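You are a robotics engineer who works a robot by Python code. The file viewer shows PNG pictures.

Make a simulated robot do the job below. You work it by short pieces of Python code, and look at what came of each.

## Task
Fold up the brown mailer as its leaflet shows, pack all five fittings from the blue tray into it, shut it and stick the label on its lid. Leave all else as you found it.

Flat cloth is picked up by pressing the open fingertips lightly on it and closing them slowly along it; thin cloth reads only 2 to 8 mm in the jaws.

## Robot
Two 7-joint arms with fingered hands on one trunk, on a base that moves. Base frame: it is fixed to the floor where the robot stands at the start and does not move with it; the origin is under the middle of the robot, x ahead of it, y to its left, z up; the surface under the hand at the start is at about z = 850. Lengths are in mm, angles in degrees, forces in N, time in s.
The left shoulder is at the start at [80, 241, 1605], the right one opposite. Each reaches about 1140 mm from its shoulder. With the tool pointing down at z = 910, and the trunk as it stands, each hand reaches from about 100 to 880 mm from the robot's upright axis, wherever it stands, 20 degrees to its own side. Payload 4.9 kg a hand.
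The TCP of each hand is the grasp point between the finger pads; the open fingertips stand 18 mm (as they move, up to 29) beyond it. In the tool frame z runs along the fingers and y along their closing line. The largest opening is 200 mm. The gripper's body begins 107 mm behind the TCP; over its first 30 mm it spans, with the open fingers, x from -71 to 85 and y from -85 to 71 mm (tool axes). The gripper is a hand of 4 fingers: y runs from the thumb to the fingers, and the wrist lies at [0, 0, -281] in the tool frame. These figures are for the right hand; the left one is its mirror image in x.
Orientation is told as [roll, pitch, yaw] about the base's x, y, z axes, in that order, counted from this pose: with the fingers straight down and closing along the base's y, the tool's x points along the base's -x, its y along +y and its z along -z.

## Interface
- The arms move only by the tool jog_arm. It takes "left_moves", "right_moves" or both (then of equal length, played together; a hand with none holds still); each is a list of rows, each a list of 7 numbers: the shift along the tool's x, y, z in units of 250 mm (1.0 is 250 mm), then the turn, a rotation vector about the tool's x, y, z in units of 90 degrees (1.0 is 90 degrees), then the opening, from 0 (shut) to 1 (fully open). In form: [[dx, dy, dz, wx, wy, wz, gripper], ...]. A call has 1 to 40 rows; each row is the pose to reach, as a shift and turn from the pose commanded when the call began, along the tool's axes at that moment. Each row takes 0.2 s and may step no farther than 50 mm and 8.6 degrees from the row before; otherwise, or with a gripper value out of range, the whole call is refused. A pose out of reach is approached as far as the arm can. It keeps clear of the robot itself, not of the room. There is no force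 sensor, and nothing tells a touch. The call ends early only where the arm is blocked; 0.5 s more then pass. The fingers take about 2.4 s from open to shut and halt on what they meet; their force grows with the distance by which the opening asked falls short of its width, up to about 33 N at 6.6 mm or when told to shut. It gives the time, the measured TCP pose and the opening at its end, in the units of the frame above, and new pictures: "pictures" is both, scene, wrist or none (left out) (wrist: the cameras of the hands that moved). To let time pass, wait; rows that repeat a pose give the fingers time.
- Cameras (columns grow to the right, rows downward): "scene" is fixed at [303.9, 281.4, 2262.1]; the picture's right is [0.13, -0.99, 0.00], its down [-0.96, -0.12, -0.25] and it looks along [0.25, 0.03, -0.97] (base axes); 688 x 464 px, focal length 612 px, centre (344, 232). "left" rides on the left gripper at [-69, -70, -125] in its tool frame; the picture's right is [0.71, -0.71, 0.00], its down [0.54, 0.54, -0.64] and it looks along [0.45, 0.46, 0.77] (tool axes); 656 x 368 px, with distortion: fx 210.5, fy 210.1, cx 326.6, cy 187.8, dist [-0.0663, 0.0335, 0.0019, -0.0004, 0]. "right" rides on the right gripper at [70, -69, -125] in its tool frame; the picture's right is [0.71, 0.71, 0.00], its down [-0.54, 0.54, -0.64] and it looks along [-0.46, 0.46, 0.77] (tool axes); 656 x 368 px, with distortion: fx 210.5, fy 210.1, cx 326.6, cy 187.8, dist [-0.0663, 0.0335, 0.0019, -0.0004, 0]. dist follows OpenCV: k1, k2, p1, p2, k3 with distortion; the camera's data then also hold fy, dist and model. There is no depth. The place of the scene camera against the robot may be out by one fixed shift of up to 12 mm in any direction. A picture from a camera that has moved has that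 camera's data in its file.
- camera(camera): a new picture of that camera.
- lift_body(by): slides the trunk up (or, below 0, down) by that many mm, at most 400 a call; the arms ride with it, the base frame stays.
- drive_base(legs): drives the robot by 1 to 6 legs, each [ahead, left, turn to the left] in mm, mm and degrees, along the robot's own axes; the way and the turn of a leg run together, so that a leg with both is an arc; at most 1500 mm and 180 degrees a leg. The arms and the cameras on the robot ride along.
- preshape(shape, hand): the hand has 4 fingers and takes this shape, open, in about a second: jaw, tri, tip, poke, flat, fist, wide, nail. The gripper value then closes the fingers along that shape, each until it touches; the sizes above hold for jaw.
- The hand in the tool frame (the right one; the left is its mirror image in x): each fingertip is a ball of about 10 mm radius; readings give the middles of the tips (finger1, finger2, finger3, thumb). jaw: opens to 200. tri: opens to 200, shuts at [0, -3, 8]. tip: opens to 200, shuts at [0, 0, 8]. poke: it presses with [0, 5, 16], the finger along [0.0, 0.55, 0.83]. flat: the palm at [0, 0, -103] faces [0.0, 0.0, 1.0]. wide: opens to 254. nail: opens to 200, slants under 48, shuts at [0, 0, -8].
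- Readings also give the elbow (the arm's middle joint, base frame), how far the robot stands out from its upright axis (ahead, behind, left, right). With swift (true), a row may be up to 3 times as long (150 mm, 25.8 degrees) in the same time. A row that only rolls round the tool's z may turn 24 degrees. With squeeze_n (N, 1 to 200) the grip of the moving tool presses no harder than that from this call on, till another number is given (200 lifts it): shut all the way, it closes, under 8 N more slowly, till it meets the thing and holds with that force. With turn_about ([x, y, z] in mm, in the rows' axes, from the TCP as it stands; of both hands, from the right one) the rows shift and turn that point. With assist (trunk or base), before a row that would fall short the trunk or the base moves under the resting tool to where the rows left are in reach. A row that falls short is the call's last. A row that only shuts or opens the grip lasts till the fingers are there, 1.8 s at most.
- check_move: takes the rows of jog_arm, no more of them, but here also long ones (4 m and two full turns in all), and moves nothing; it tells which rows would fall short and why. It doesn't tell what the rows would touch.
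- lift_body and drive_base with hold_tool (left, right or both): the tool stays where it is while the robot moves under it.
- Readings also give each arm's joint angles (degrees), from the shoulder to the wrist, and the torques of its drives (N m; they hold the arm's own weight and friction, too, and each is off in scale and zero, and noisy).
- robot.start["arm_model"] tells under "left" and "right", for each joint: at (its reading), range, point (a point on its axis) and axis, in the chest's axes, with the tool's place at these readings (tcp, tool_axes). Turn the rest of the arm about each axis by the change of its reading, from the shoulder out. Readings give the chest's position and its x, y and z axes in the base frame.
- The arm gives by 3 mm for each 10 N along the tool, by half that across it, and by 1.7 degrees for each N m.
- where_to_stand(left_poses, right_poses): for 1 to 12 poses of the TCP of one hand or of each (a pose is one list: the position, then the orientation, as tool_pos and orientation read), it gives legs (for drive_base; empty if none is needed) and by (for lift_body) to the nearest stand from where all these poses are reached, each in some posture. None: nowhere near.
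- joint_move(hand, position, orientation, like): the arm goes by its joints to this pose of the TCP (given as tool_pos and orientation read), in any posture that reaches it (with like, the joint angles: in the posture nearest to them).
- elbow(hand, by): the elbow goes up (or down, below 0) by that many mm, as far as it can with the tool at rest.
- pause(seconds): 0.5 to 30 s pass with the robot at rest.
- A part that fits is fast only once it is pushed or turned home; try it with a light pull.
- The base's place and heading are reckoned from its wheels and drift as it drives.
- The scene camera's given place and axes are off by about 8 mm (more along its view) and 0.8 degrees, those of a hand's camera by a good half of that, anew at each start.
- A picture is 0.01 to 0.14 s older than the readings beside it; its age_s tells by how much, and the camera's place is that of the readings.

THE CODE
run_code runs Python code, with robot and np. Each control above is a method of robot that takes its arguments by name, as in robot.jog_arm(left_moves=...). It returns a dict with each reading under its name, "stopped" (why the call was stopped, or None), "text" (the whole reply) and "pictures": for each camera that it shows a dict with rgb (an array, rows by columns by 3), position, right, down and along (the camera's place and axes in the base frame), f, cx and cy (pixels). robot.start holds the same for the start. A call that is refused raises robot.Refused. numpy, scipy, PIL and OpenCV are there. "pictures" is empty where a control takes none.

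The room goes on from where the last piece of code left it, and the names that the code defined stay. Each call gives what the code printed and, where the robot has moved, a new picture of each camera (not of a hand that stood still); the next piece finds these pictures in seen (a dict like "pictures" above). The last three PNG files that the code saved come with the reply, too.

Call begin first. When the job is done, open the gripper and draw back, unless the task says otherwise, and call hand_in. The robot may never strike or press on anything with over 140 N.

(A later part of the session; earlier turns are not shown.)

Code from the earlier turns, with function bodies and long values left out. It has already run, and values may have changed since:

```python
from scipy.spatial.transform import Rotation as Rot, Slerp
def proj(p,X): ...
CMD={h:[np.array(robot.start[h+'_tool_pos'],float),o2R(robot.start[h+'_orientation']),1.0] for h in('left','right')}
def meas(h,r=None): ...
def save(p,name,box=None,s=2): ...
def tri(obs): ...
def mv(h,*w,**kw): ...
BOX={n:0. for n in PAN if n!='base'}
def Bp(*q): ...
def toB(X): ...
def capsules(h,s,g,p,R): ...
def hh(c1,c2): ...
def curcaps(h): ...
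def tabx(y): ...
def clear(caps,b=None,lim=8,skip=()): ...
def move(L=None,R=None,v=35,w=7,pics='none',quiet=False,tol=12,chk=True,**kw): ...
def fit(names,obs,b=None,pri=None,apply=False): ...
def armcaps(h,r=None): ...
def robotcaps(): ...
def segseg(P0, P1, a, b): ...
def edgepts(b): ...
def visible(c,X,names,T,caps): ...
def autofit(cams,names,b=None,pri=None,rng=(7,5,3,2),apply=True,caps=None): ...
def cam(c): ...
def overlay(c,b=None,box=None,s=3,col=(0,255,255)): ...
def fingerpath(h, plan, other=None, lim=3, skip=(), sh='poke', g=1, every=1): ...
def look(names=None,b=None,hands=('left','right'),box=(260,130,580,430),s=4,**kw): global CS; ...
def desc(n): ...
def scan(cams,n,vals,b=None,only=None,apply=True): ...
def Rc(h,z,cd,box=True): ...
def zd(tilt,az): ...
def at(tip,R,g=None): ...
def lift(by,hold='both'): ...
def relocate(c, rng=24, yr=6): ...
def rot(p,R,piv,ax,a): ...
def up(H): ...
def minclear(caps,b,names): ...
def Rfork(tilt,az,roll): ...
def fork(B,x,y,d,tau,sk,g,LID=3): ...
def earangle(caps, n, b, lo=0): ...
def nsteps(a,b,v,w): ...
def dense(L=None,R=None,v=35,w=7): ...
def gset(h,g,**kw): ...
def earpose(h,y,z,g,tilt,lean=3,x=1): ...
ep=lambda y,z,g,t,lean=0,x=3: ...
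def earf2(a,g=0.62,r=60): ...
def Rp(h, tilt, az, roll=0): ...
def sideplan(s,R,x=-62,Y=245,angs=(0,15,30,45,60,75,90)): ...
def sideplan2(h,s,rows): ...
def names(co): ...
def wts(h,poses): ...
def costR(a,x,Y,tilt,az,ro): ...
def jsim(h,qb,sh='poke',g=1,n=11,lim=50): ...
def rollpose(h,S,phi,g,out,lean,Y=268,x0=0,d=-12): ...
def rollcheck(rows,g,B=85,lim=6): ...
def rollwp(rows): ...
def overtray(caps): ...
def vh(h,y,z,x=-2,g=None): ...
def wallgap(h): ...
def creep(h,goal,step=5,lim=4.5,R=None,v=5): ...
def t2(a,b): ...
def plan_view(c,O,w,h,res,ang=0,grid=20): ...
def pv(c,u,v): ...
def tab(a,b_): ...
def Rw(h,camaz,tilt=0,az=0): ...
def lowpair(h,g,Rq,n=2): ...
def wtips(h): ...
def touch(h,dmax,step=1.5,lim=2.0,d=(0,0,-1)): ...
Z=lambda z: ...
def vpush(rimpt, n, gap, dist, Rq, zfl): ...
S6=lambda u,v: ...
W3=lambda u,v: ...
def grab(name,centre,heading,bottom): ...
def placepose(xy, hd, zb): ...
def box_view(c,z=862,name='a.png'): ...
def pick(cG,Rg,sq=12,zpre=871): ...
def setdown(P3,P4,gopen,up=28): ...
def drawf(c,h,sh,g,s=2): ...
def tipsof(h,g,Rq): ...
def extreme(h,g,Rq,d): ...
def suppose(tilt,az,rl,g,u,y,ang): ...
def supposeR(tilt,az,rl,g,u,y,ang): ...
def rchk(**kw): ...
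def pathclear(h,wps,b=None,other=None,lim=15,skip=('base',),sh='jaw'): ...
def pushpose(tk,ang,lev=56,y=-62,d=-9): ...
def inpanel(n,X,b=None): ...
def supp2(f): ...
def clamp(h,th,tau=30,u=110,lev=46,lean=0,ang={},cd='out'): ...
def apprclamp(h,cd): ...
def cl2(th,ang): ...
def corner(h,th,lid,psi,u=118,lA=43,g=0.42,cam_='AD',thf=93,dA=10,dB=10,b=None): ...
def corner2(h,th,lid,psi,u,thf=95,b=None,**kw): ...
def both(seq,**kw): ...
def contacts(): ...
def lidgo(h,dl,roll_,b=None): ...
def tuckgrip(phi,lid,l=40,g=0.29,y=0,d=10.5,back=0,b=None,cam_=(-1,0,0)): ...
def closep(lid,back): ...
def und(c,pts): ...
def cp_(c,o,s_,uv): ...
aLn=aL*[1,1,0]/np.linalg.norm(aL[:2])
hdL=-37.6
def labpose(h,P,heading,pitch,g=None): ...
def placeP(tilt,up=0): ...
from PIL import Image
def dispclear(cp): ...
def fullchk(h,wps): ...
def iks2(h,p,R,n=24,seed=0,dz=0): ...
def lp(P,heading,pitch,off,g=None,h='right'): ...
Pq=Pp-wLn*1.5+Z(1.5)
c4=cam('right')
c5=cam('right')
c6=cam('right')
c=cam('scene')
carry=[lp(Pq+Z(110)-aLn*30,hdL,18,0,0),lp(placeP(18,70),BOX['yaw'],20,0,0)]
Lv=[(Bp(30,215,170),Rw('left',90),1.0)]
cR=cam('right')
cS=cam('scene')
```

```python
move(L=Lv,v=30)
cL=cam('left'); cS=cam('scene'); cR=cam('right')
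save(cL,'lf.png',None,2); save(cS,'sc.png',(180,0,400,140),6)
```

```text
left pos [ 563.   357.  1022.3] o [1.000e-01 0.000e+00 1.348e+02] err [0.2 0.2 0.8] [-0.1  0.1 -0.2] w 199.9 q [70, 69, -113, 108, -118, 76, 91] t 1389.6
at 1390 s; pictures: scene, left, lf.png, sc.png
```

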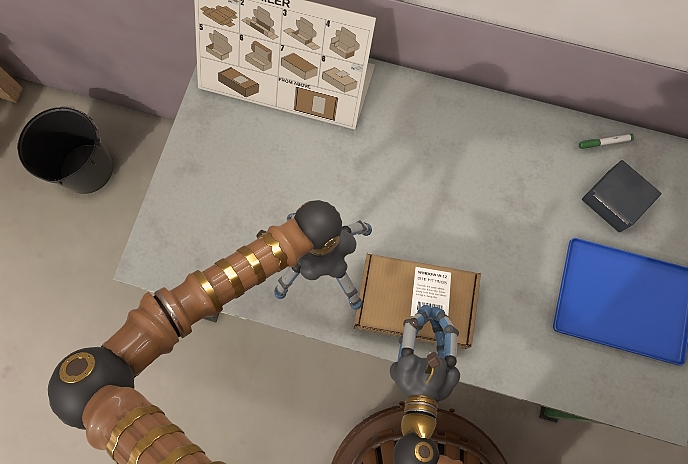

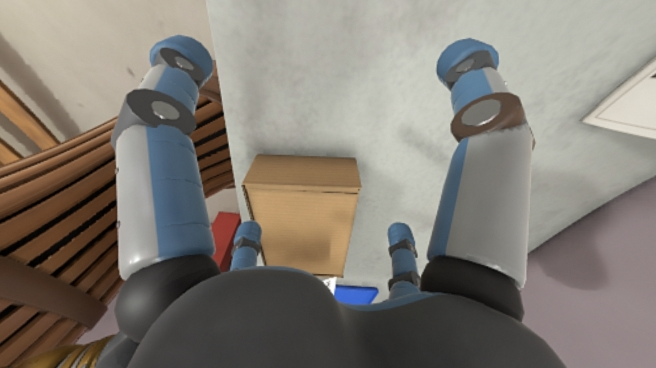

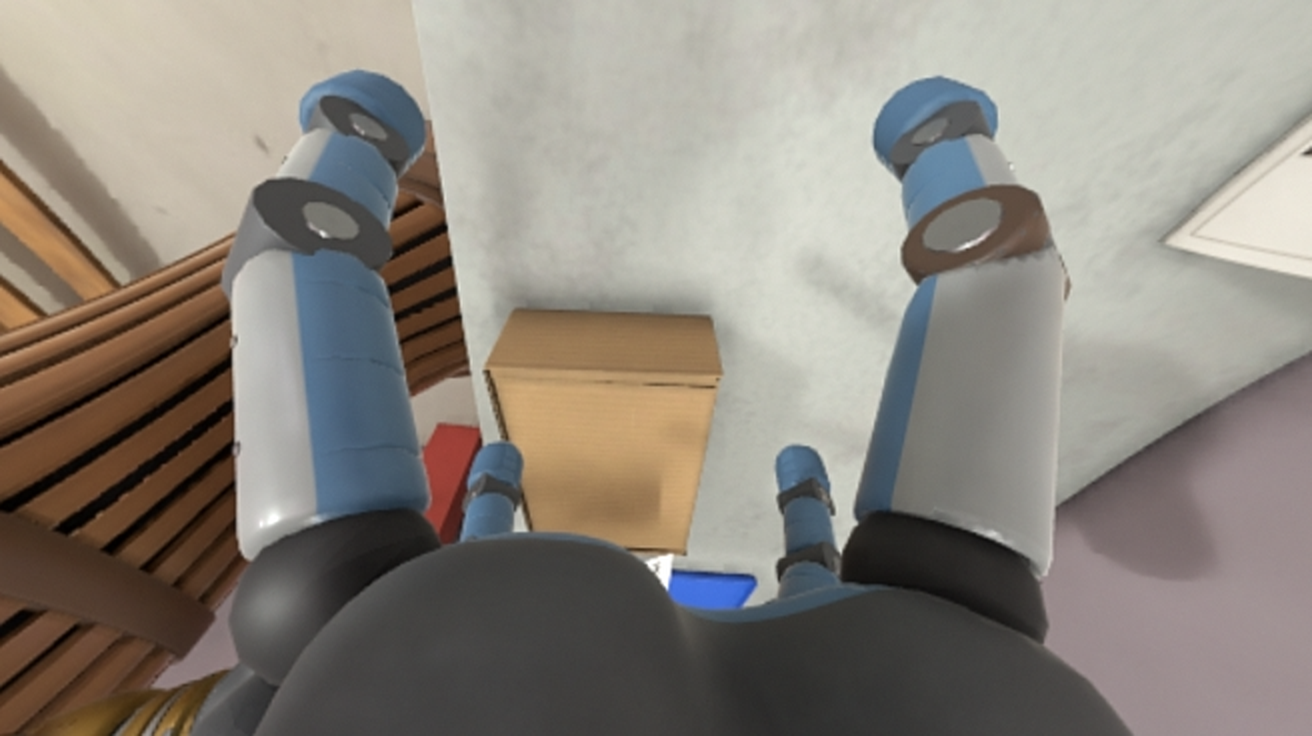

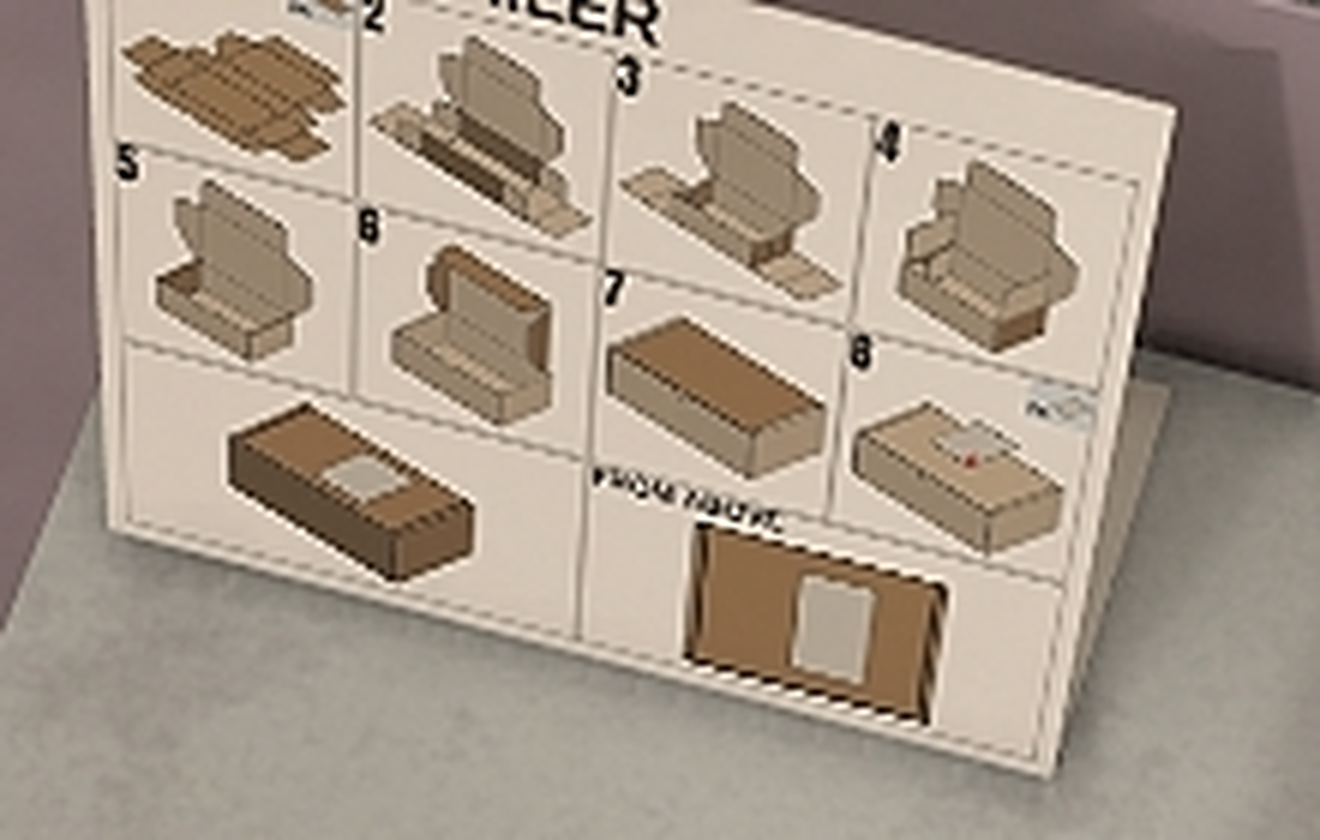

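```python
Lv=[(Bp(35,170,175),Rw('left',90,35,-90),1.0)]
print(rchk(L=Lv), pathclear('left',Lv,other=curcaps('right')+armcaps('right')))
move(L=Lv,v=30)
cL=cam('left'); cS=cam('scene'); cR=cam('right')
save(cL,'lf.png',(220,100,440,300),5); save(cS,'sc.png',(390,250,480,340),10); save(cR,'rt.png',(270,105,390,205),9)
```

```text
every row is in reach ({}, (72.8, 'f2tip', 'tha'))
left pos [ 566.7  310.7 1026.7] o [ 26.3  24.  140.3] err [ 0.8 -0.9  0.2] [-0.  -0.1 -0.4] w 199.9 q [80, 59, -106, 97, -90, 68, 59] t 1391.0
at 1391 s; pictures: scene, left, lf.png, sc.png, rt.png
```

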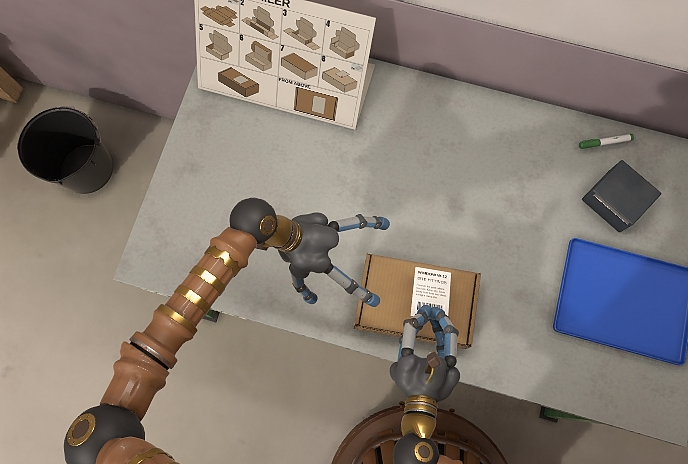

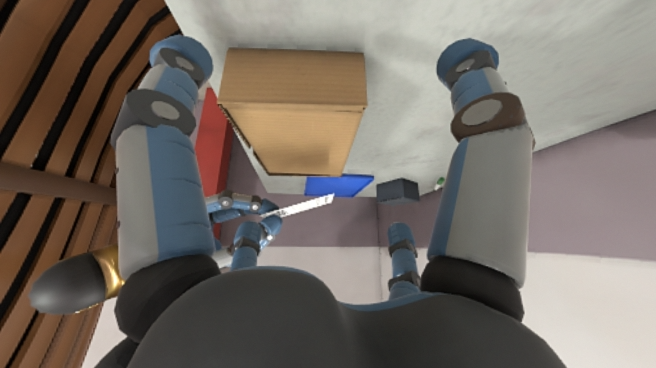

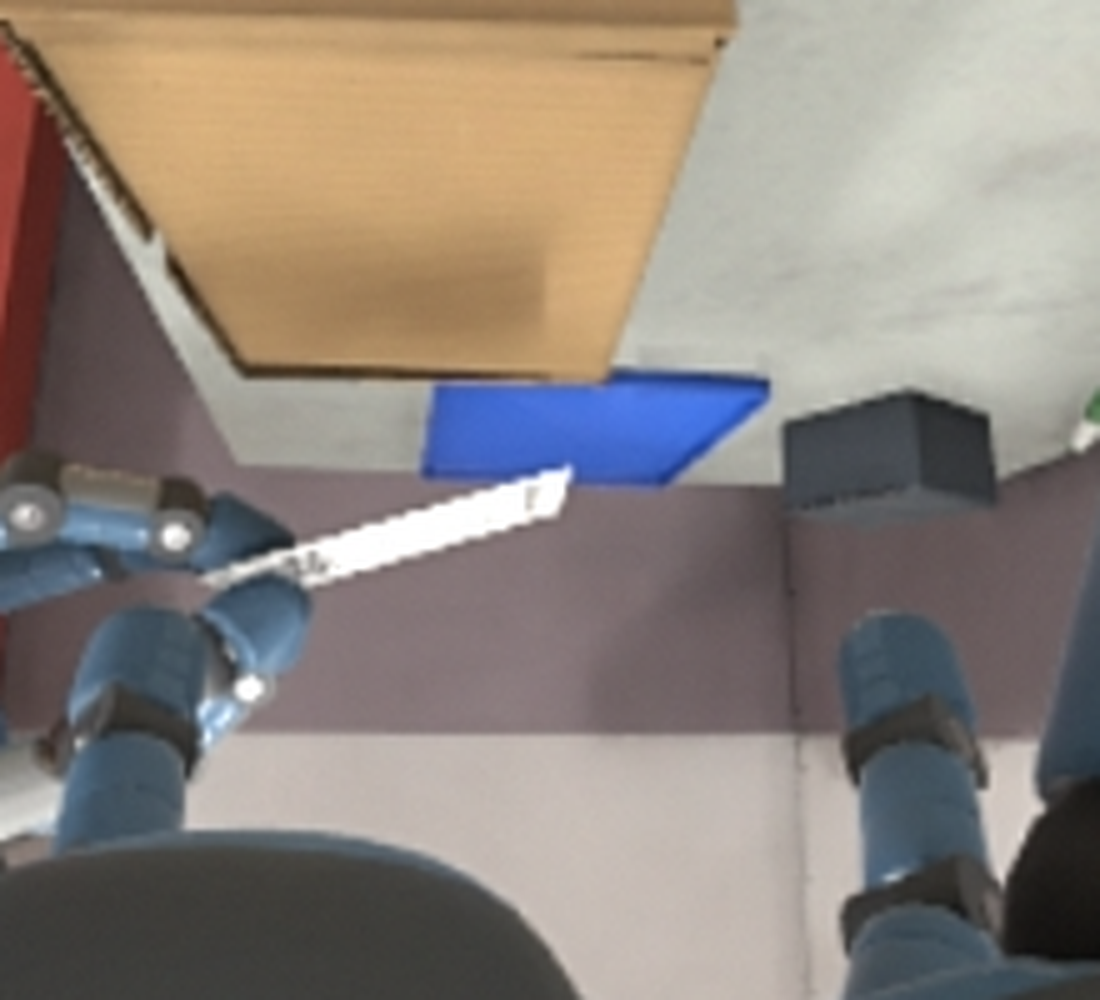

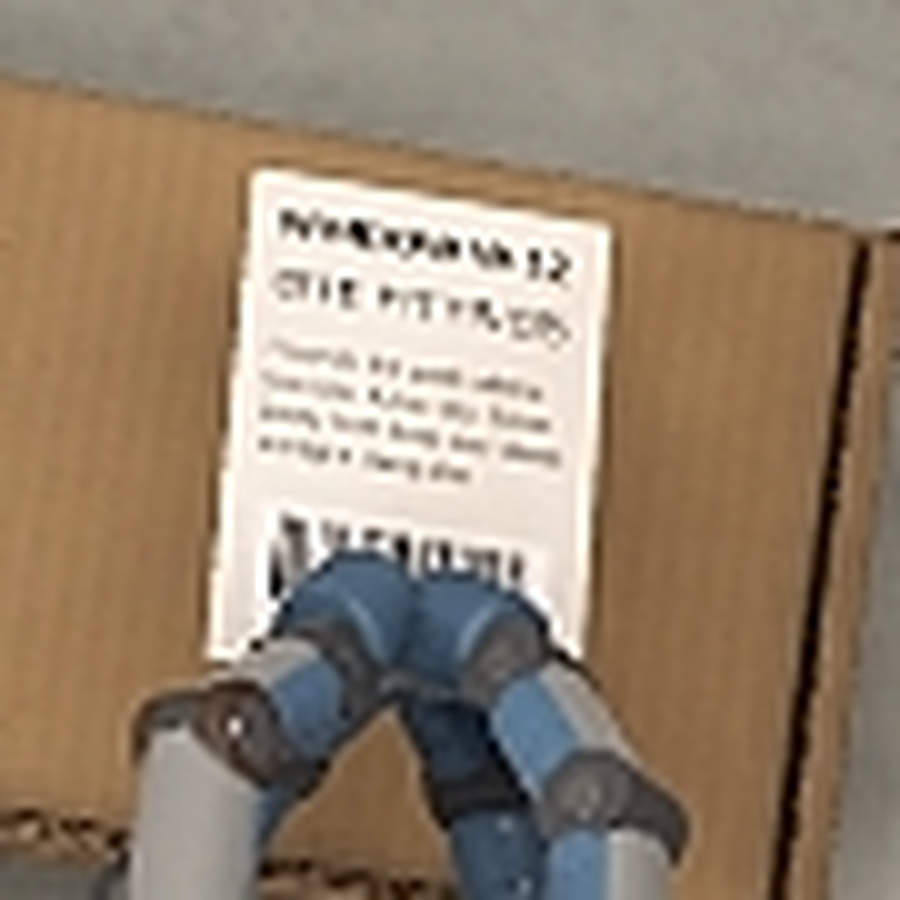

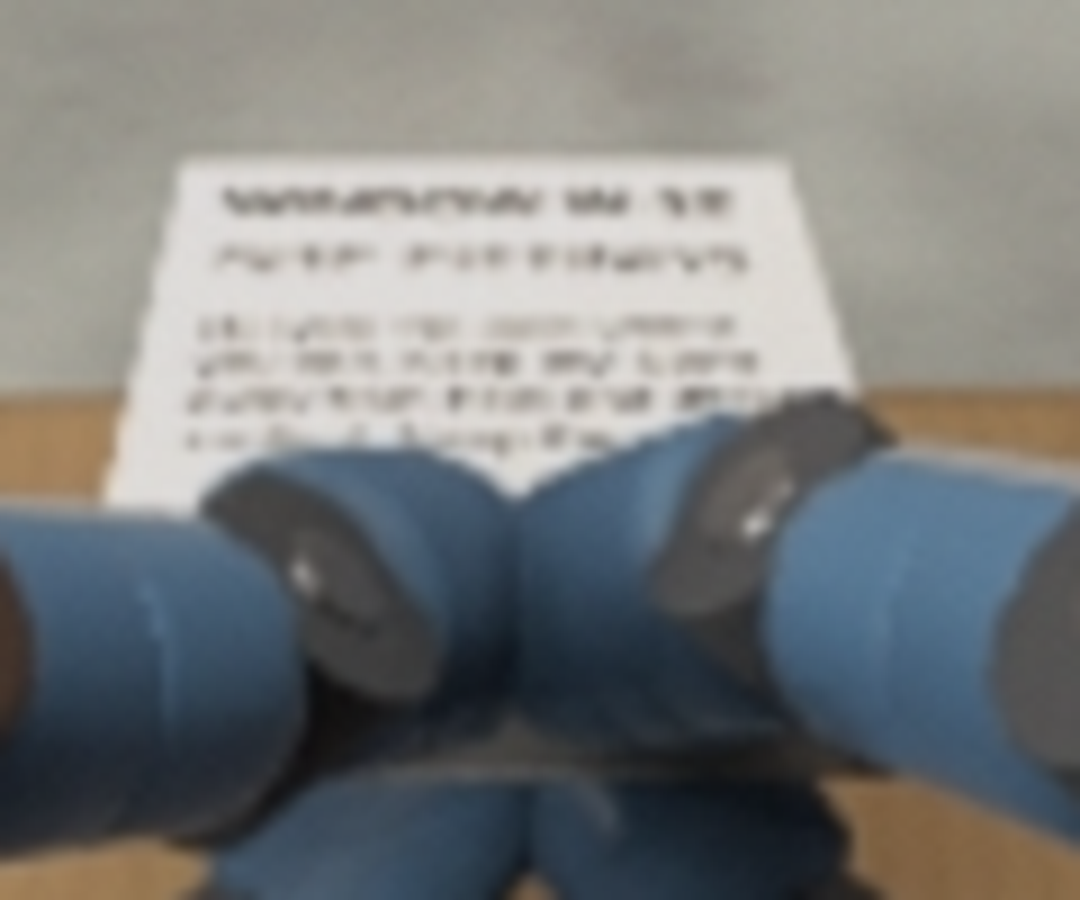

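```python
def px(o,s_,u,v): return (o[0]+u/s_,o[1]+v/s_)
oL,oS,oR=(220,100),(390,250),(270,105)
fL_,e1=tri([(cL,*px(oL,5,573,464)),(cS,*px(oS,10,253,168)),(cR,*px(oR,9,180,157))])
fR_,e2=tri([(cL,*px(oL,5,558,516)),(cS,*px(oS,10,612,225)),(cR,*px(oR,9,788,158))])
bL_,e3=tri([(cL,*px(oL,5,198,580)),(cS,*px(oS,10,204,660))])
for n_,P_,e_ in [('fL',fL_,e1),('fR',fR_,e2),('bL',bL_,e3)]: print(n_,toB(P_).round(1),e_)
print('w',np.linalg.norm(fL_-fR_),'len',np.linalg.norm(fL_-bL_))
print('tips',[toB(t).round(1).tolist() for t in wtips('right')])
# box corners seen by the left and scene cameras
import cv2
def overlay(c,pts,name,box,s_):
    im=np.array(Image.fromarray(c['rgb']).crop(box).resize(((box[2]-box[0])*s_,(box[3]-box[1])*s_),Image.LANCZOS))
    for u,v in (proj(c,pts)-box[:2])*s_: cv2.drawMarker(im,(int(u),int(v)),(255,0,0),cv2.MARKER_CROSS,14,1)
    Image.fromarray(im).save(name)
cor=[Bp(sx*81,sy*125,79) for sx in(-1,1) for sy in (-1,1)]+[fL_,fR_,bL_]
overlay(cL,cor,'lf.png',(200,40,400,240),5); overlay(cS,cor,'sc.png',(340,240,500,360),7)
```

```text
fL [ 54.9  22.1 152.8] [0.4, 0.7, 0.5]
fR [ 55.5 -54.7 153. ] [1.0, 0.6, 1.0]
bL [-54.3  19.8 187.9] [1.2, 1.2]
w 76.72355758198269 len 114.75801995133524
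tips [[-41.8, -24.0, 191.2], [-46.4, -26.2, 176.8], [-47.3, -11.5, 177.3], [-40.6, -10.9, 191.5]]
at 1391 s; pictures: lf.png, sc.png
```

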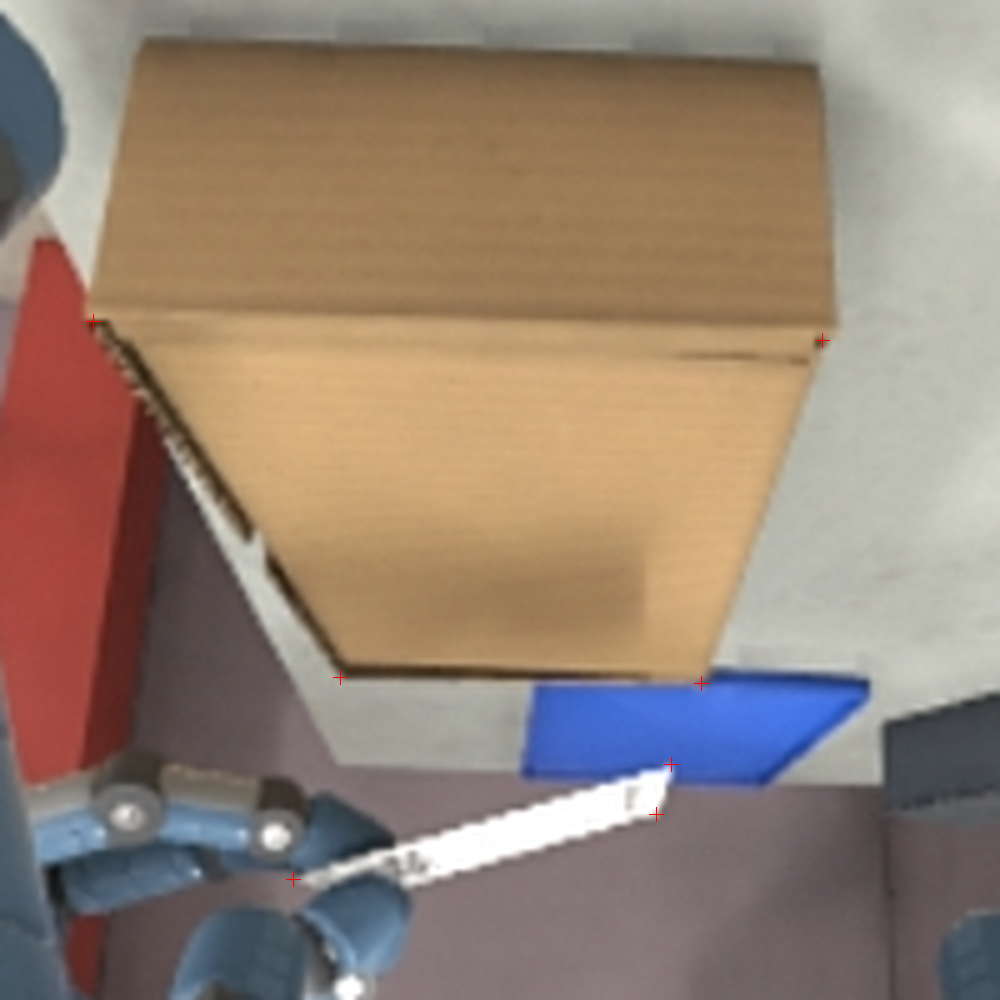

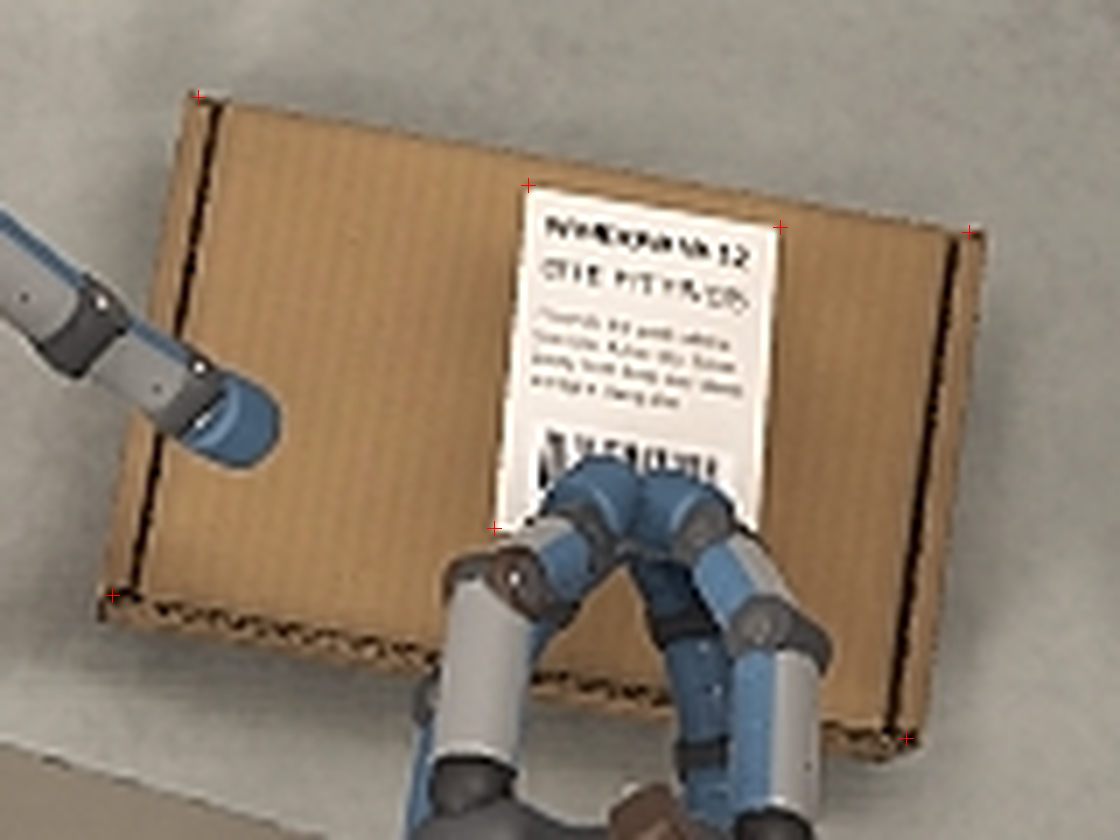

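```python
pm,Rm=meas('right')[:2]
fc=(fL_+fR_)/2; wy=(fL_-fR_); wy/=np.linalg.norm(wy); ax_=fL_-bL_; 
# average the two yaw estimates by orthogonalising both ways
ax_/=np.linalg.norm(ax_); nz=np.cross(ax_,wy); nz/=np.linalg.norm(nz)
a1=np.cross(wy,nz); a_=(a1+ax_)/2; a_/=np.linalg.norm(a_); RL=np.c_[a_,np.cross(nz,a_),nz]
print('label euler',Rot.from_matrix(RL).as_euler('ZYX',degrees=True))
LinT=(Rm.T@(fc-pm),Rm.T@RL)
def labtool(x_,y_,z_,tilt,yaw=0,g=0):
    Rl=Rot.from_euler('ZY',[BOX['yaw']+yaw,tilt],degrees=True).as_matrix()
    Rt=Rl@LinT[1].T; return (Bp(x_,y_,z_)-Rt@LinT[0],Rt,g)
for t in (10,12,14,16):
    w_=labtool(57.5,-20,80,t)
    for g in (0,.06):
        cl=clear(capsules('right','jaw',g,w_[0],w_[1]),BOX,15,('base',)); print(t,g,sorted(cl.items(),key=lambda kv:kv[1])[:4])
    print(rchk(R=[w_]))
```

```text
label euler [-1.62014045 17.84892071 -0.05859522]
10 0 [('f2b/F', -10.5), ('f3b/LID', -9.8), ('f3b/TUCK', -9.8), ('f2b/LID', -9.7)]
10 0.06 [('f3tip/LID', -10.1), ('f2tip/LID', -10.0), ('f2b/TUCK', -10.0), ('f2b/LID', -9.7)]
every row is in reach
12 0 [('f2b/F', -5.8), ('f3b/F', -5.5), ('f3b/LID', -5.2), ('f3b/TUCK', -5.2)]
12 0.06 [('f3b/F', -10.4), ('f2b/F', -10.1), ('f3b/LID', -9.7), ('f3b/TUCK', -9.7)]
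every row is in reach
14 0 [('f2b/F', -1.0), ('f3b/F', -1.0), ('f3b/LID', -0.5), ('f3b/TUCK', -0.5)]
14 0.06 [('f3b/F', -5.8), ('f2b/F', -5.6), ('f3b/LID', -5.1), ('f3b/TUCK', -5.1)]
every row is in reach
16 0 [('f2b/F', 3.8), ('f3b/F', 3.8), ('f3b/LID', 4.1), ('f3b/TUCK', 4.1)]
16 0.06 [('f3b/F', -0.9), ('f2b/F', -0.8), ('f3b/LID', -0.5), ('f3b/TUCK', -0.5)]
every row is in reach
at 1391 s; pictures: scene
```

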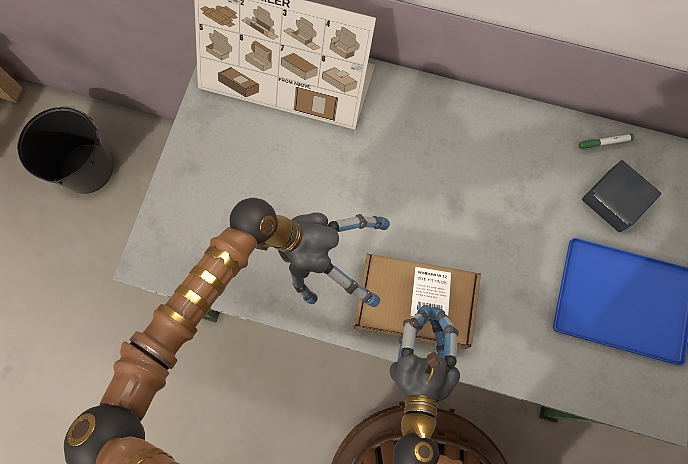

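```python
w_=labtool(57.5,-20,86,19)
print(pathclear('right',[w_],other=curcaps('left')))
move(R=[w_],v=10,w=3)
cL=cam('left'); cS=cam('scene'); cR=cam('right')
def labcorn(w=None):
    p_,R_=(w[:2] if w else meas('right')[:2]); o=p_+R_@LinT[0]; A=R_@LinT[1]
    return [o+A@np.array(v_) for v_ in ([0,38.3,0],[0,-38.3,0],[-115,38.3,0],[-115,-38.3,0])]
print([toB(P_).round(1).tolist() for P_ in labcorn()])
tg=[Bp(sx*57.5,-20+sy*38.3,80 if sx>0 else 77) for sx in(-1,1) for sy in(-1,1)]
overlay(cL,labcorn()+tg,'lf.png',(220,90,400,220),6); overlay(cS,labcorn()+tg,'sc.png',(390,250,480,340),10); overlay(cR,labcorn()+[Bp(79,116,80),Bp(79,-116,80)],'rt.png',(190,80,460,220),4)
```

```text
({}, (70.7, 'tha', 'f2tip'))
right pos [480.2 124.5 971.6] o [-60.8  41.4 106.9] err [ 1.5  0.1 -0.7] [-0.1  0.3  0. ] w 18.0 q [-31, -8, -34, 92, 107, 68, 41] t 1392.9
[[58.8, 18.4, 84.8], [58.8, -58.2, 85.0], [-49.7, 18.5, 122.7], [-49.7, -58.1, 122.9]]
at 1393 s; pictures: scene, right, lf.png, sc.png, rt.png
```

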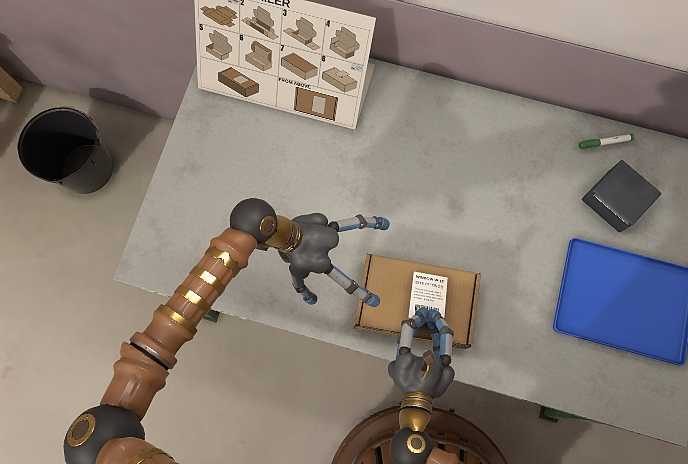

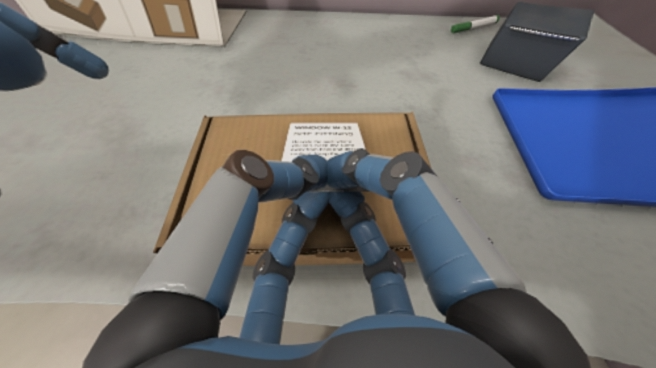

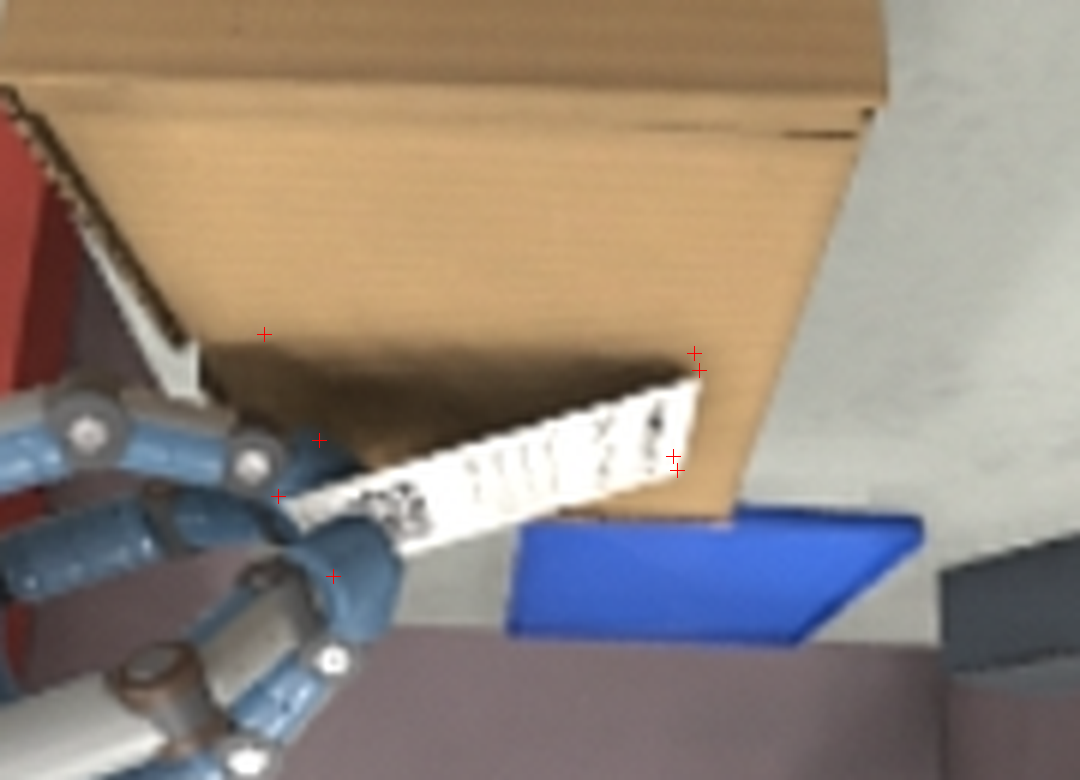

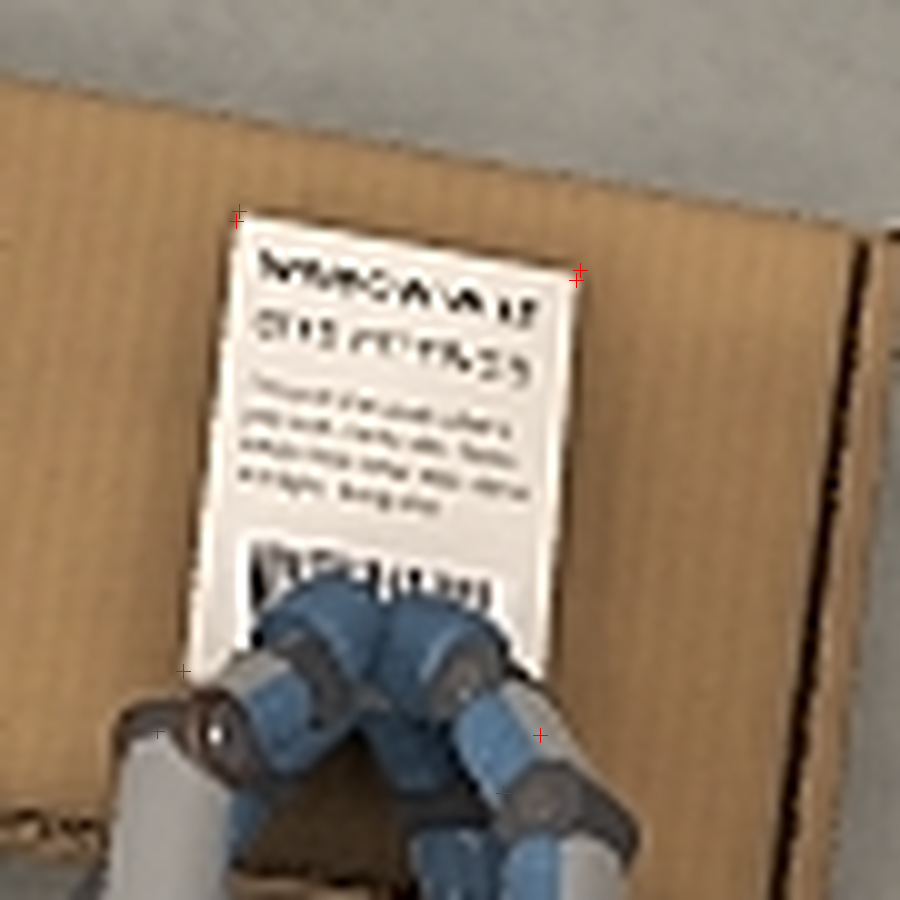

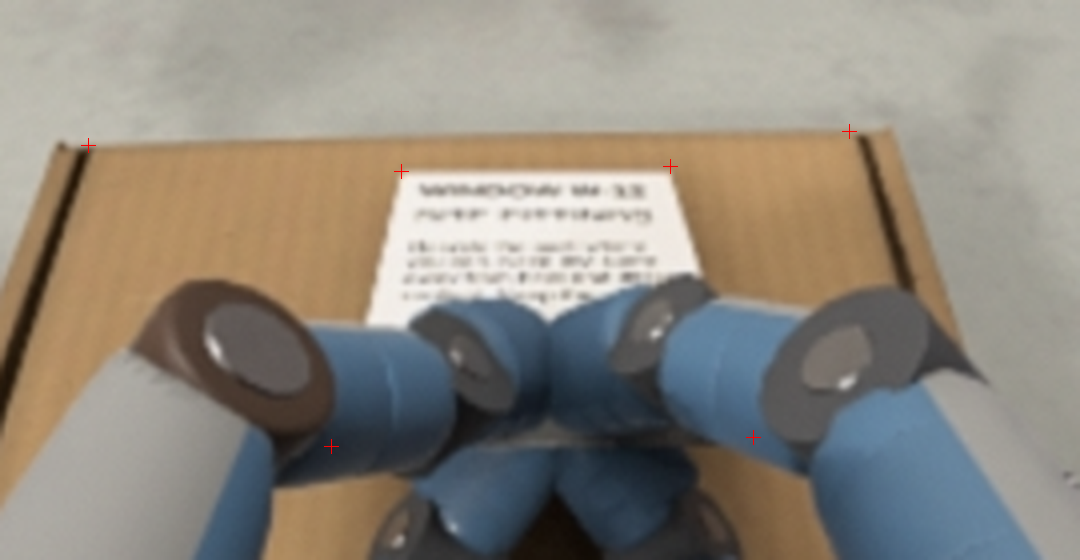

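```python
RLf=Rc('left',[0,0,-1],[0,1,0])
Lw=[at(Bp(70,120,190),RLf,0.0),at(Bp(62,-20,135),RLf,0.0)]
oth=curcaps('right')+armcaps('right')
print(rchk(L=Lw), pathclear('left',Lw,other=oth))
Ld=at(Bp(59,-20,91),RLf,0.0)
print(hh(capsules('left','jaw',0,Ld[0],Ld[1]),oth))
```

```text
every row is in reach ({}, (62.5, 'f2tip', 'f1tip'))
(46.5, 'f2a', 'f1tip')
at 1393 s; pictures: scene
```

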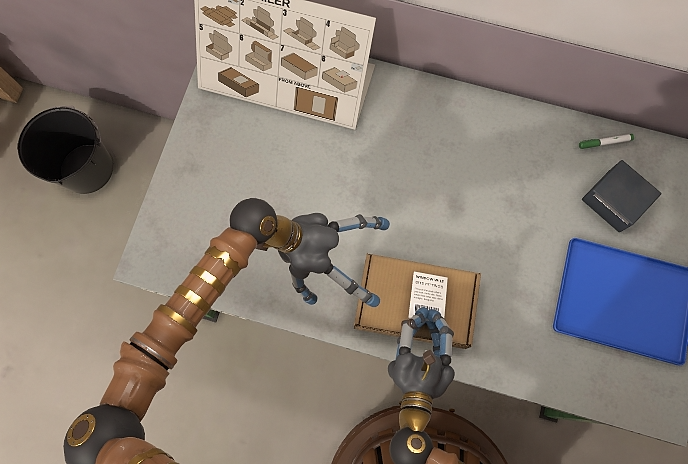

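```python
move(L=Lw[:1],v=20); gset('left',0,squeeze_n=8); move(L=Lw[1:],v=20)
move(R=[labtool(57,-20,80.5,19)],v=2)
print([toB(P_).round(1).tolist() for P_ in labcorn()]); print('L tips',[toB(t).round(1).tolist() for t in wtips('left')])
cL=cam('left'); cS=cam('scene'); cR=cam('right')
overlay(cL,labcorn()+tg,'lf.png',(140,60,500,300),3); overlay(cR,labcorn()+[Bp(79,116,80),Bp(79,-116,80)],'rt.png',(190,40,460,220),4)
```

```text
left pos [ 598.9  262.2 1048.5] o [ 0.000e+00 -1.000e-01  1.328e+02] err [ 0.1  2.  -1. ] [0.1 0.1 0.2] w 0.3 q [57, 70, -109, 107, -115, 79, 98] t 1397.5
left tips [[-10, 0, 11], [0, 11, 10], [10, 0, 10], [0, -10, 8]]
left pos [585.2 120.4 994.5] o [ 0.000e+00 -1.000e-01  1.328e+02] err [ 0.3 -0.3  0. ] [0.1 0.1 0.2] w 0.0 q [42, 62, -109, 102, -122, 79, 110] t 1400.5
right pos [478.5 123.9 966. ] o [-60.8  41.4 106.8] err [ 0.3 -0.5 -0.8] [-0.1  0.3 -0.1] w 17.4 q [-31, -8, -34, 91, 107, 68, 42] t 1401.4
[[57.2, 17.6, 79.2], [57.1, -59.0, 79.4], [-51.3, 17.8, 117.1], [-51.5, -58.8, 117.3]]
L tips [[55.7, -13.2, 132.6], [54.9, -27.9, 133.3], [69.6, -26.9, 133.2], [69.8, -12.0, 134.8]]
at 1401 s; pictures: scene, right, left, lf.png, rt.png
```

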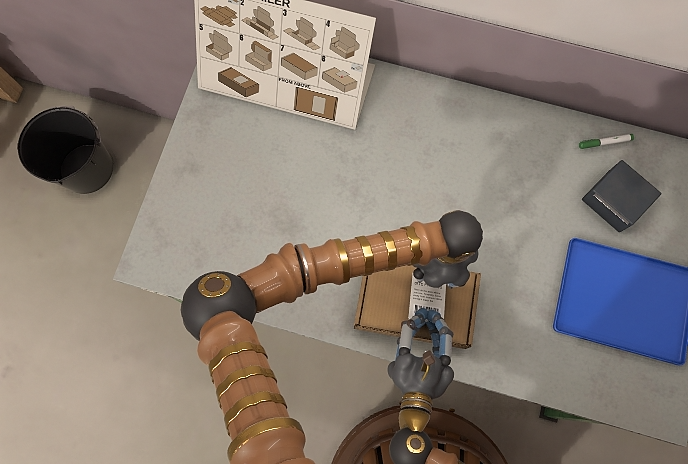

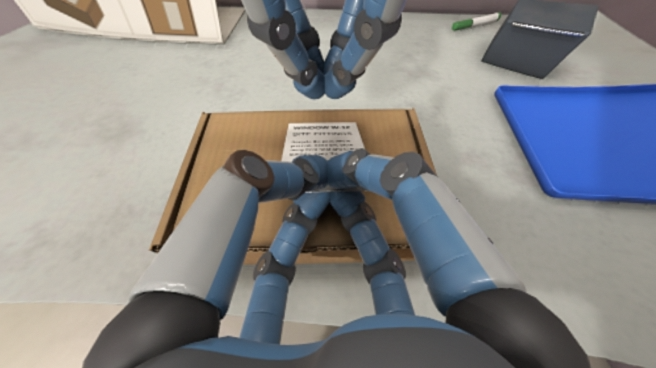

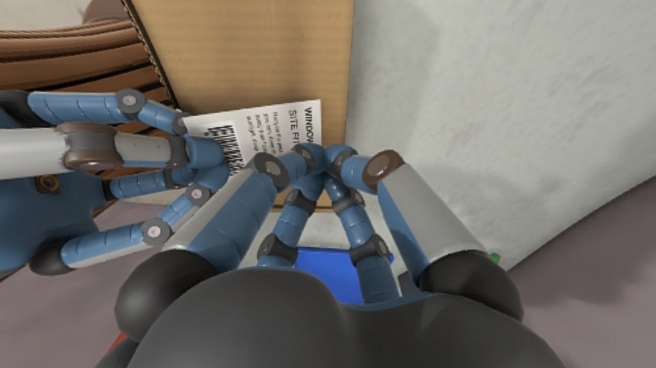

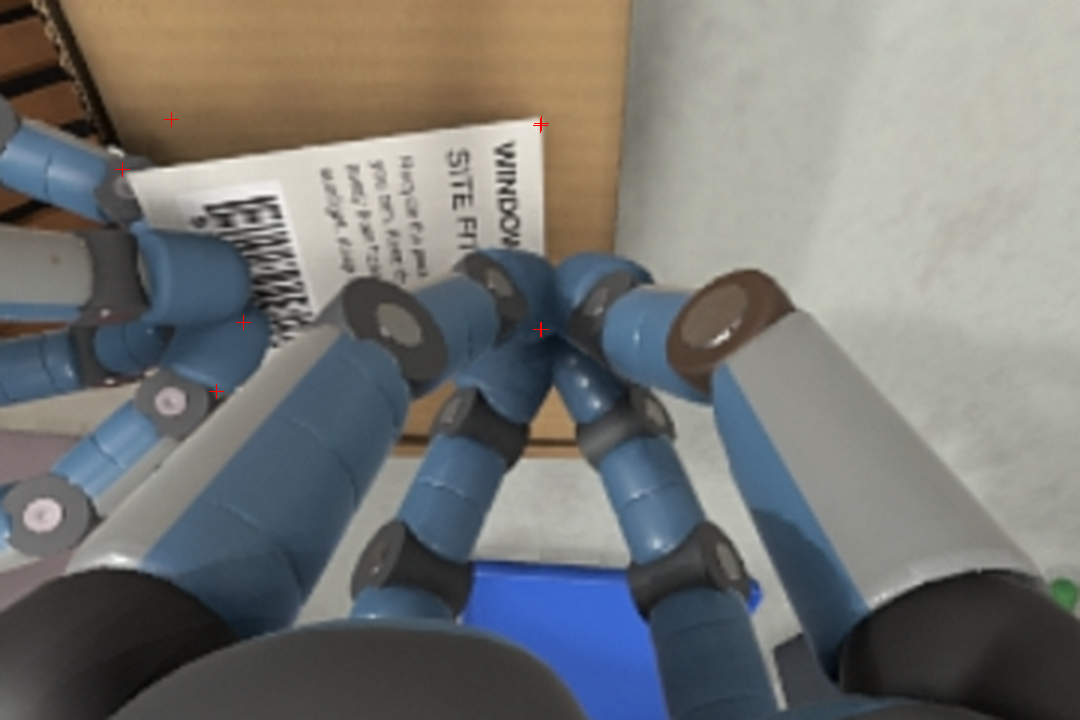

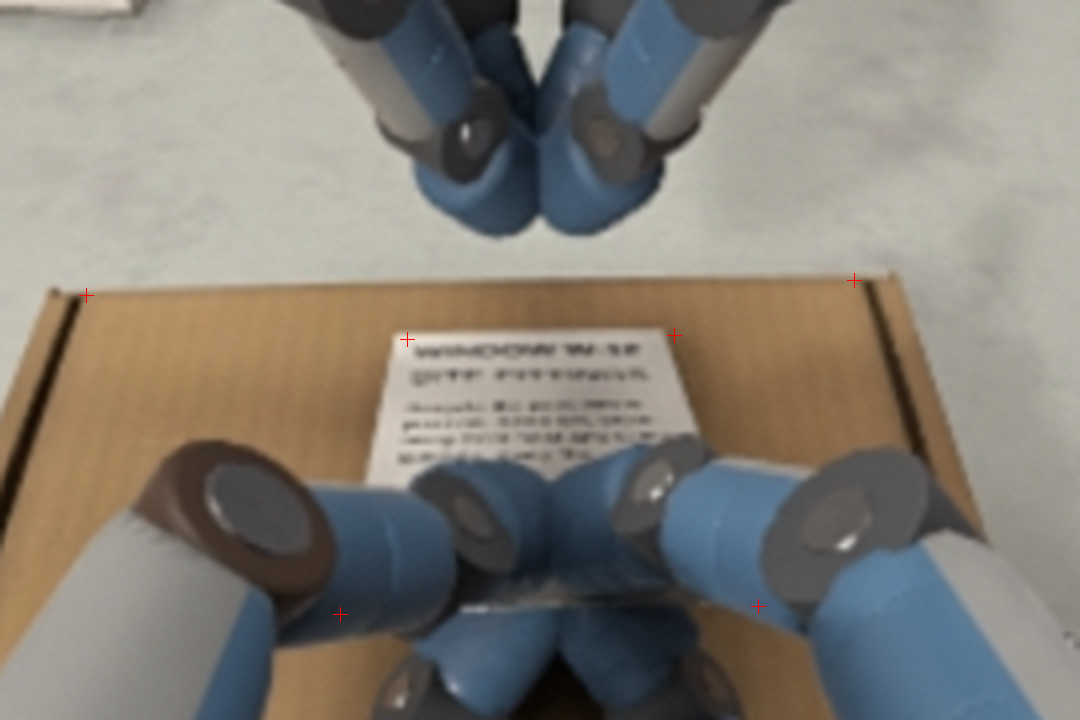

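```python
move(L=[at(Bp(58.5,-19,99),RLf,0.0)],v=8)
for k in range(6):
    mv('left',(CMD['left'][0]-Z(1),),quiet=True)
    print(round(toB(CMD['left'][0])[2]-8,1),'err',round((meas('left')[0]-CMD['left'][0])[2],1),[toB(t).round(1).tolist() for t in wtips('left')])
cL=cam('left'); cR=cam('right')
save(cL,'lf.png',(160,80,420,260),4); save(cR,'rt.png',(240,70,420,210),6)
```

```text
left pos [582.  123.3 958.8] o [ 0.000e+00 -1.000e-01  1.328e+02] err [0.5 1.5 0.3] [0.1 0.1 0.2] w 0.0 q [42, 60, -111, 99, -124, 77, 109] t 1402.7
98.0 err -1.0 [[53.3, -12.5, 94.3], [52.5, -27.2, 95.0], [67.2, -26.2, 94.9], [67.3, -11.3, 96.5]]
97.0 err 0.5 [[53.2, -12.7, 94.8], [52.4, -27.4, 95.5], [67.1, -26.4, 95.4], [67.2, -11.5, 97.0]]
96.0 err 1.9 [[51.1, -13.0, 95.2], [50.3, -27.7, 95.9], [65.0, -26.7, 95.8], [65.6, -11.8, 95.5]]
95.0 err 2.4 [[51.2, -12.5, 94.7], [50.5, -27.1, 95.4], [65.2, -26.3, 95.3], [65.7, -11.4, 95.0]]
94.0 err 2.6 [[51.8, -12.5, 93.9], [51.1, -27.1, 94.6], [65.8, -26.3, 94.5], [66.3, -11.4, 94.2]]
93.0 err 3.2 [[51.7, -12.6, 93.5], [51.7, -25.9, 93.8], [65.7, -26.4, 94.1], [65.7, -11.3, 93.2]]
at 1406 s; pictures: scene, left, lf.png, rt.png
```

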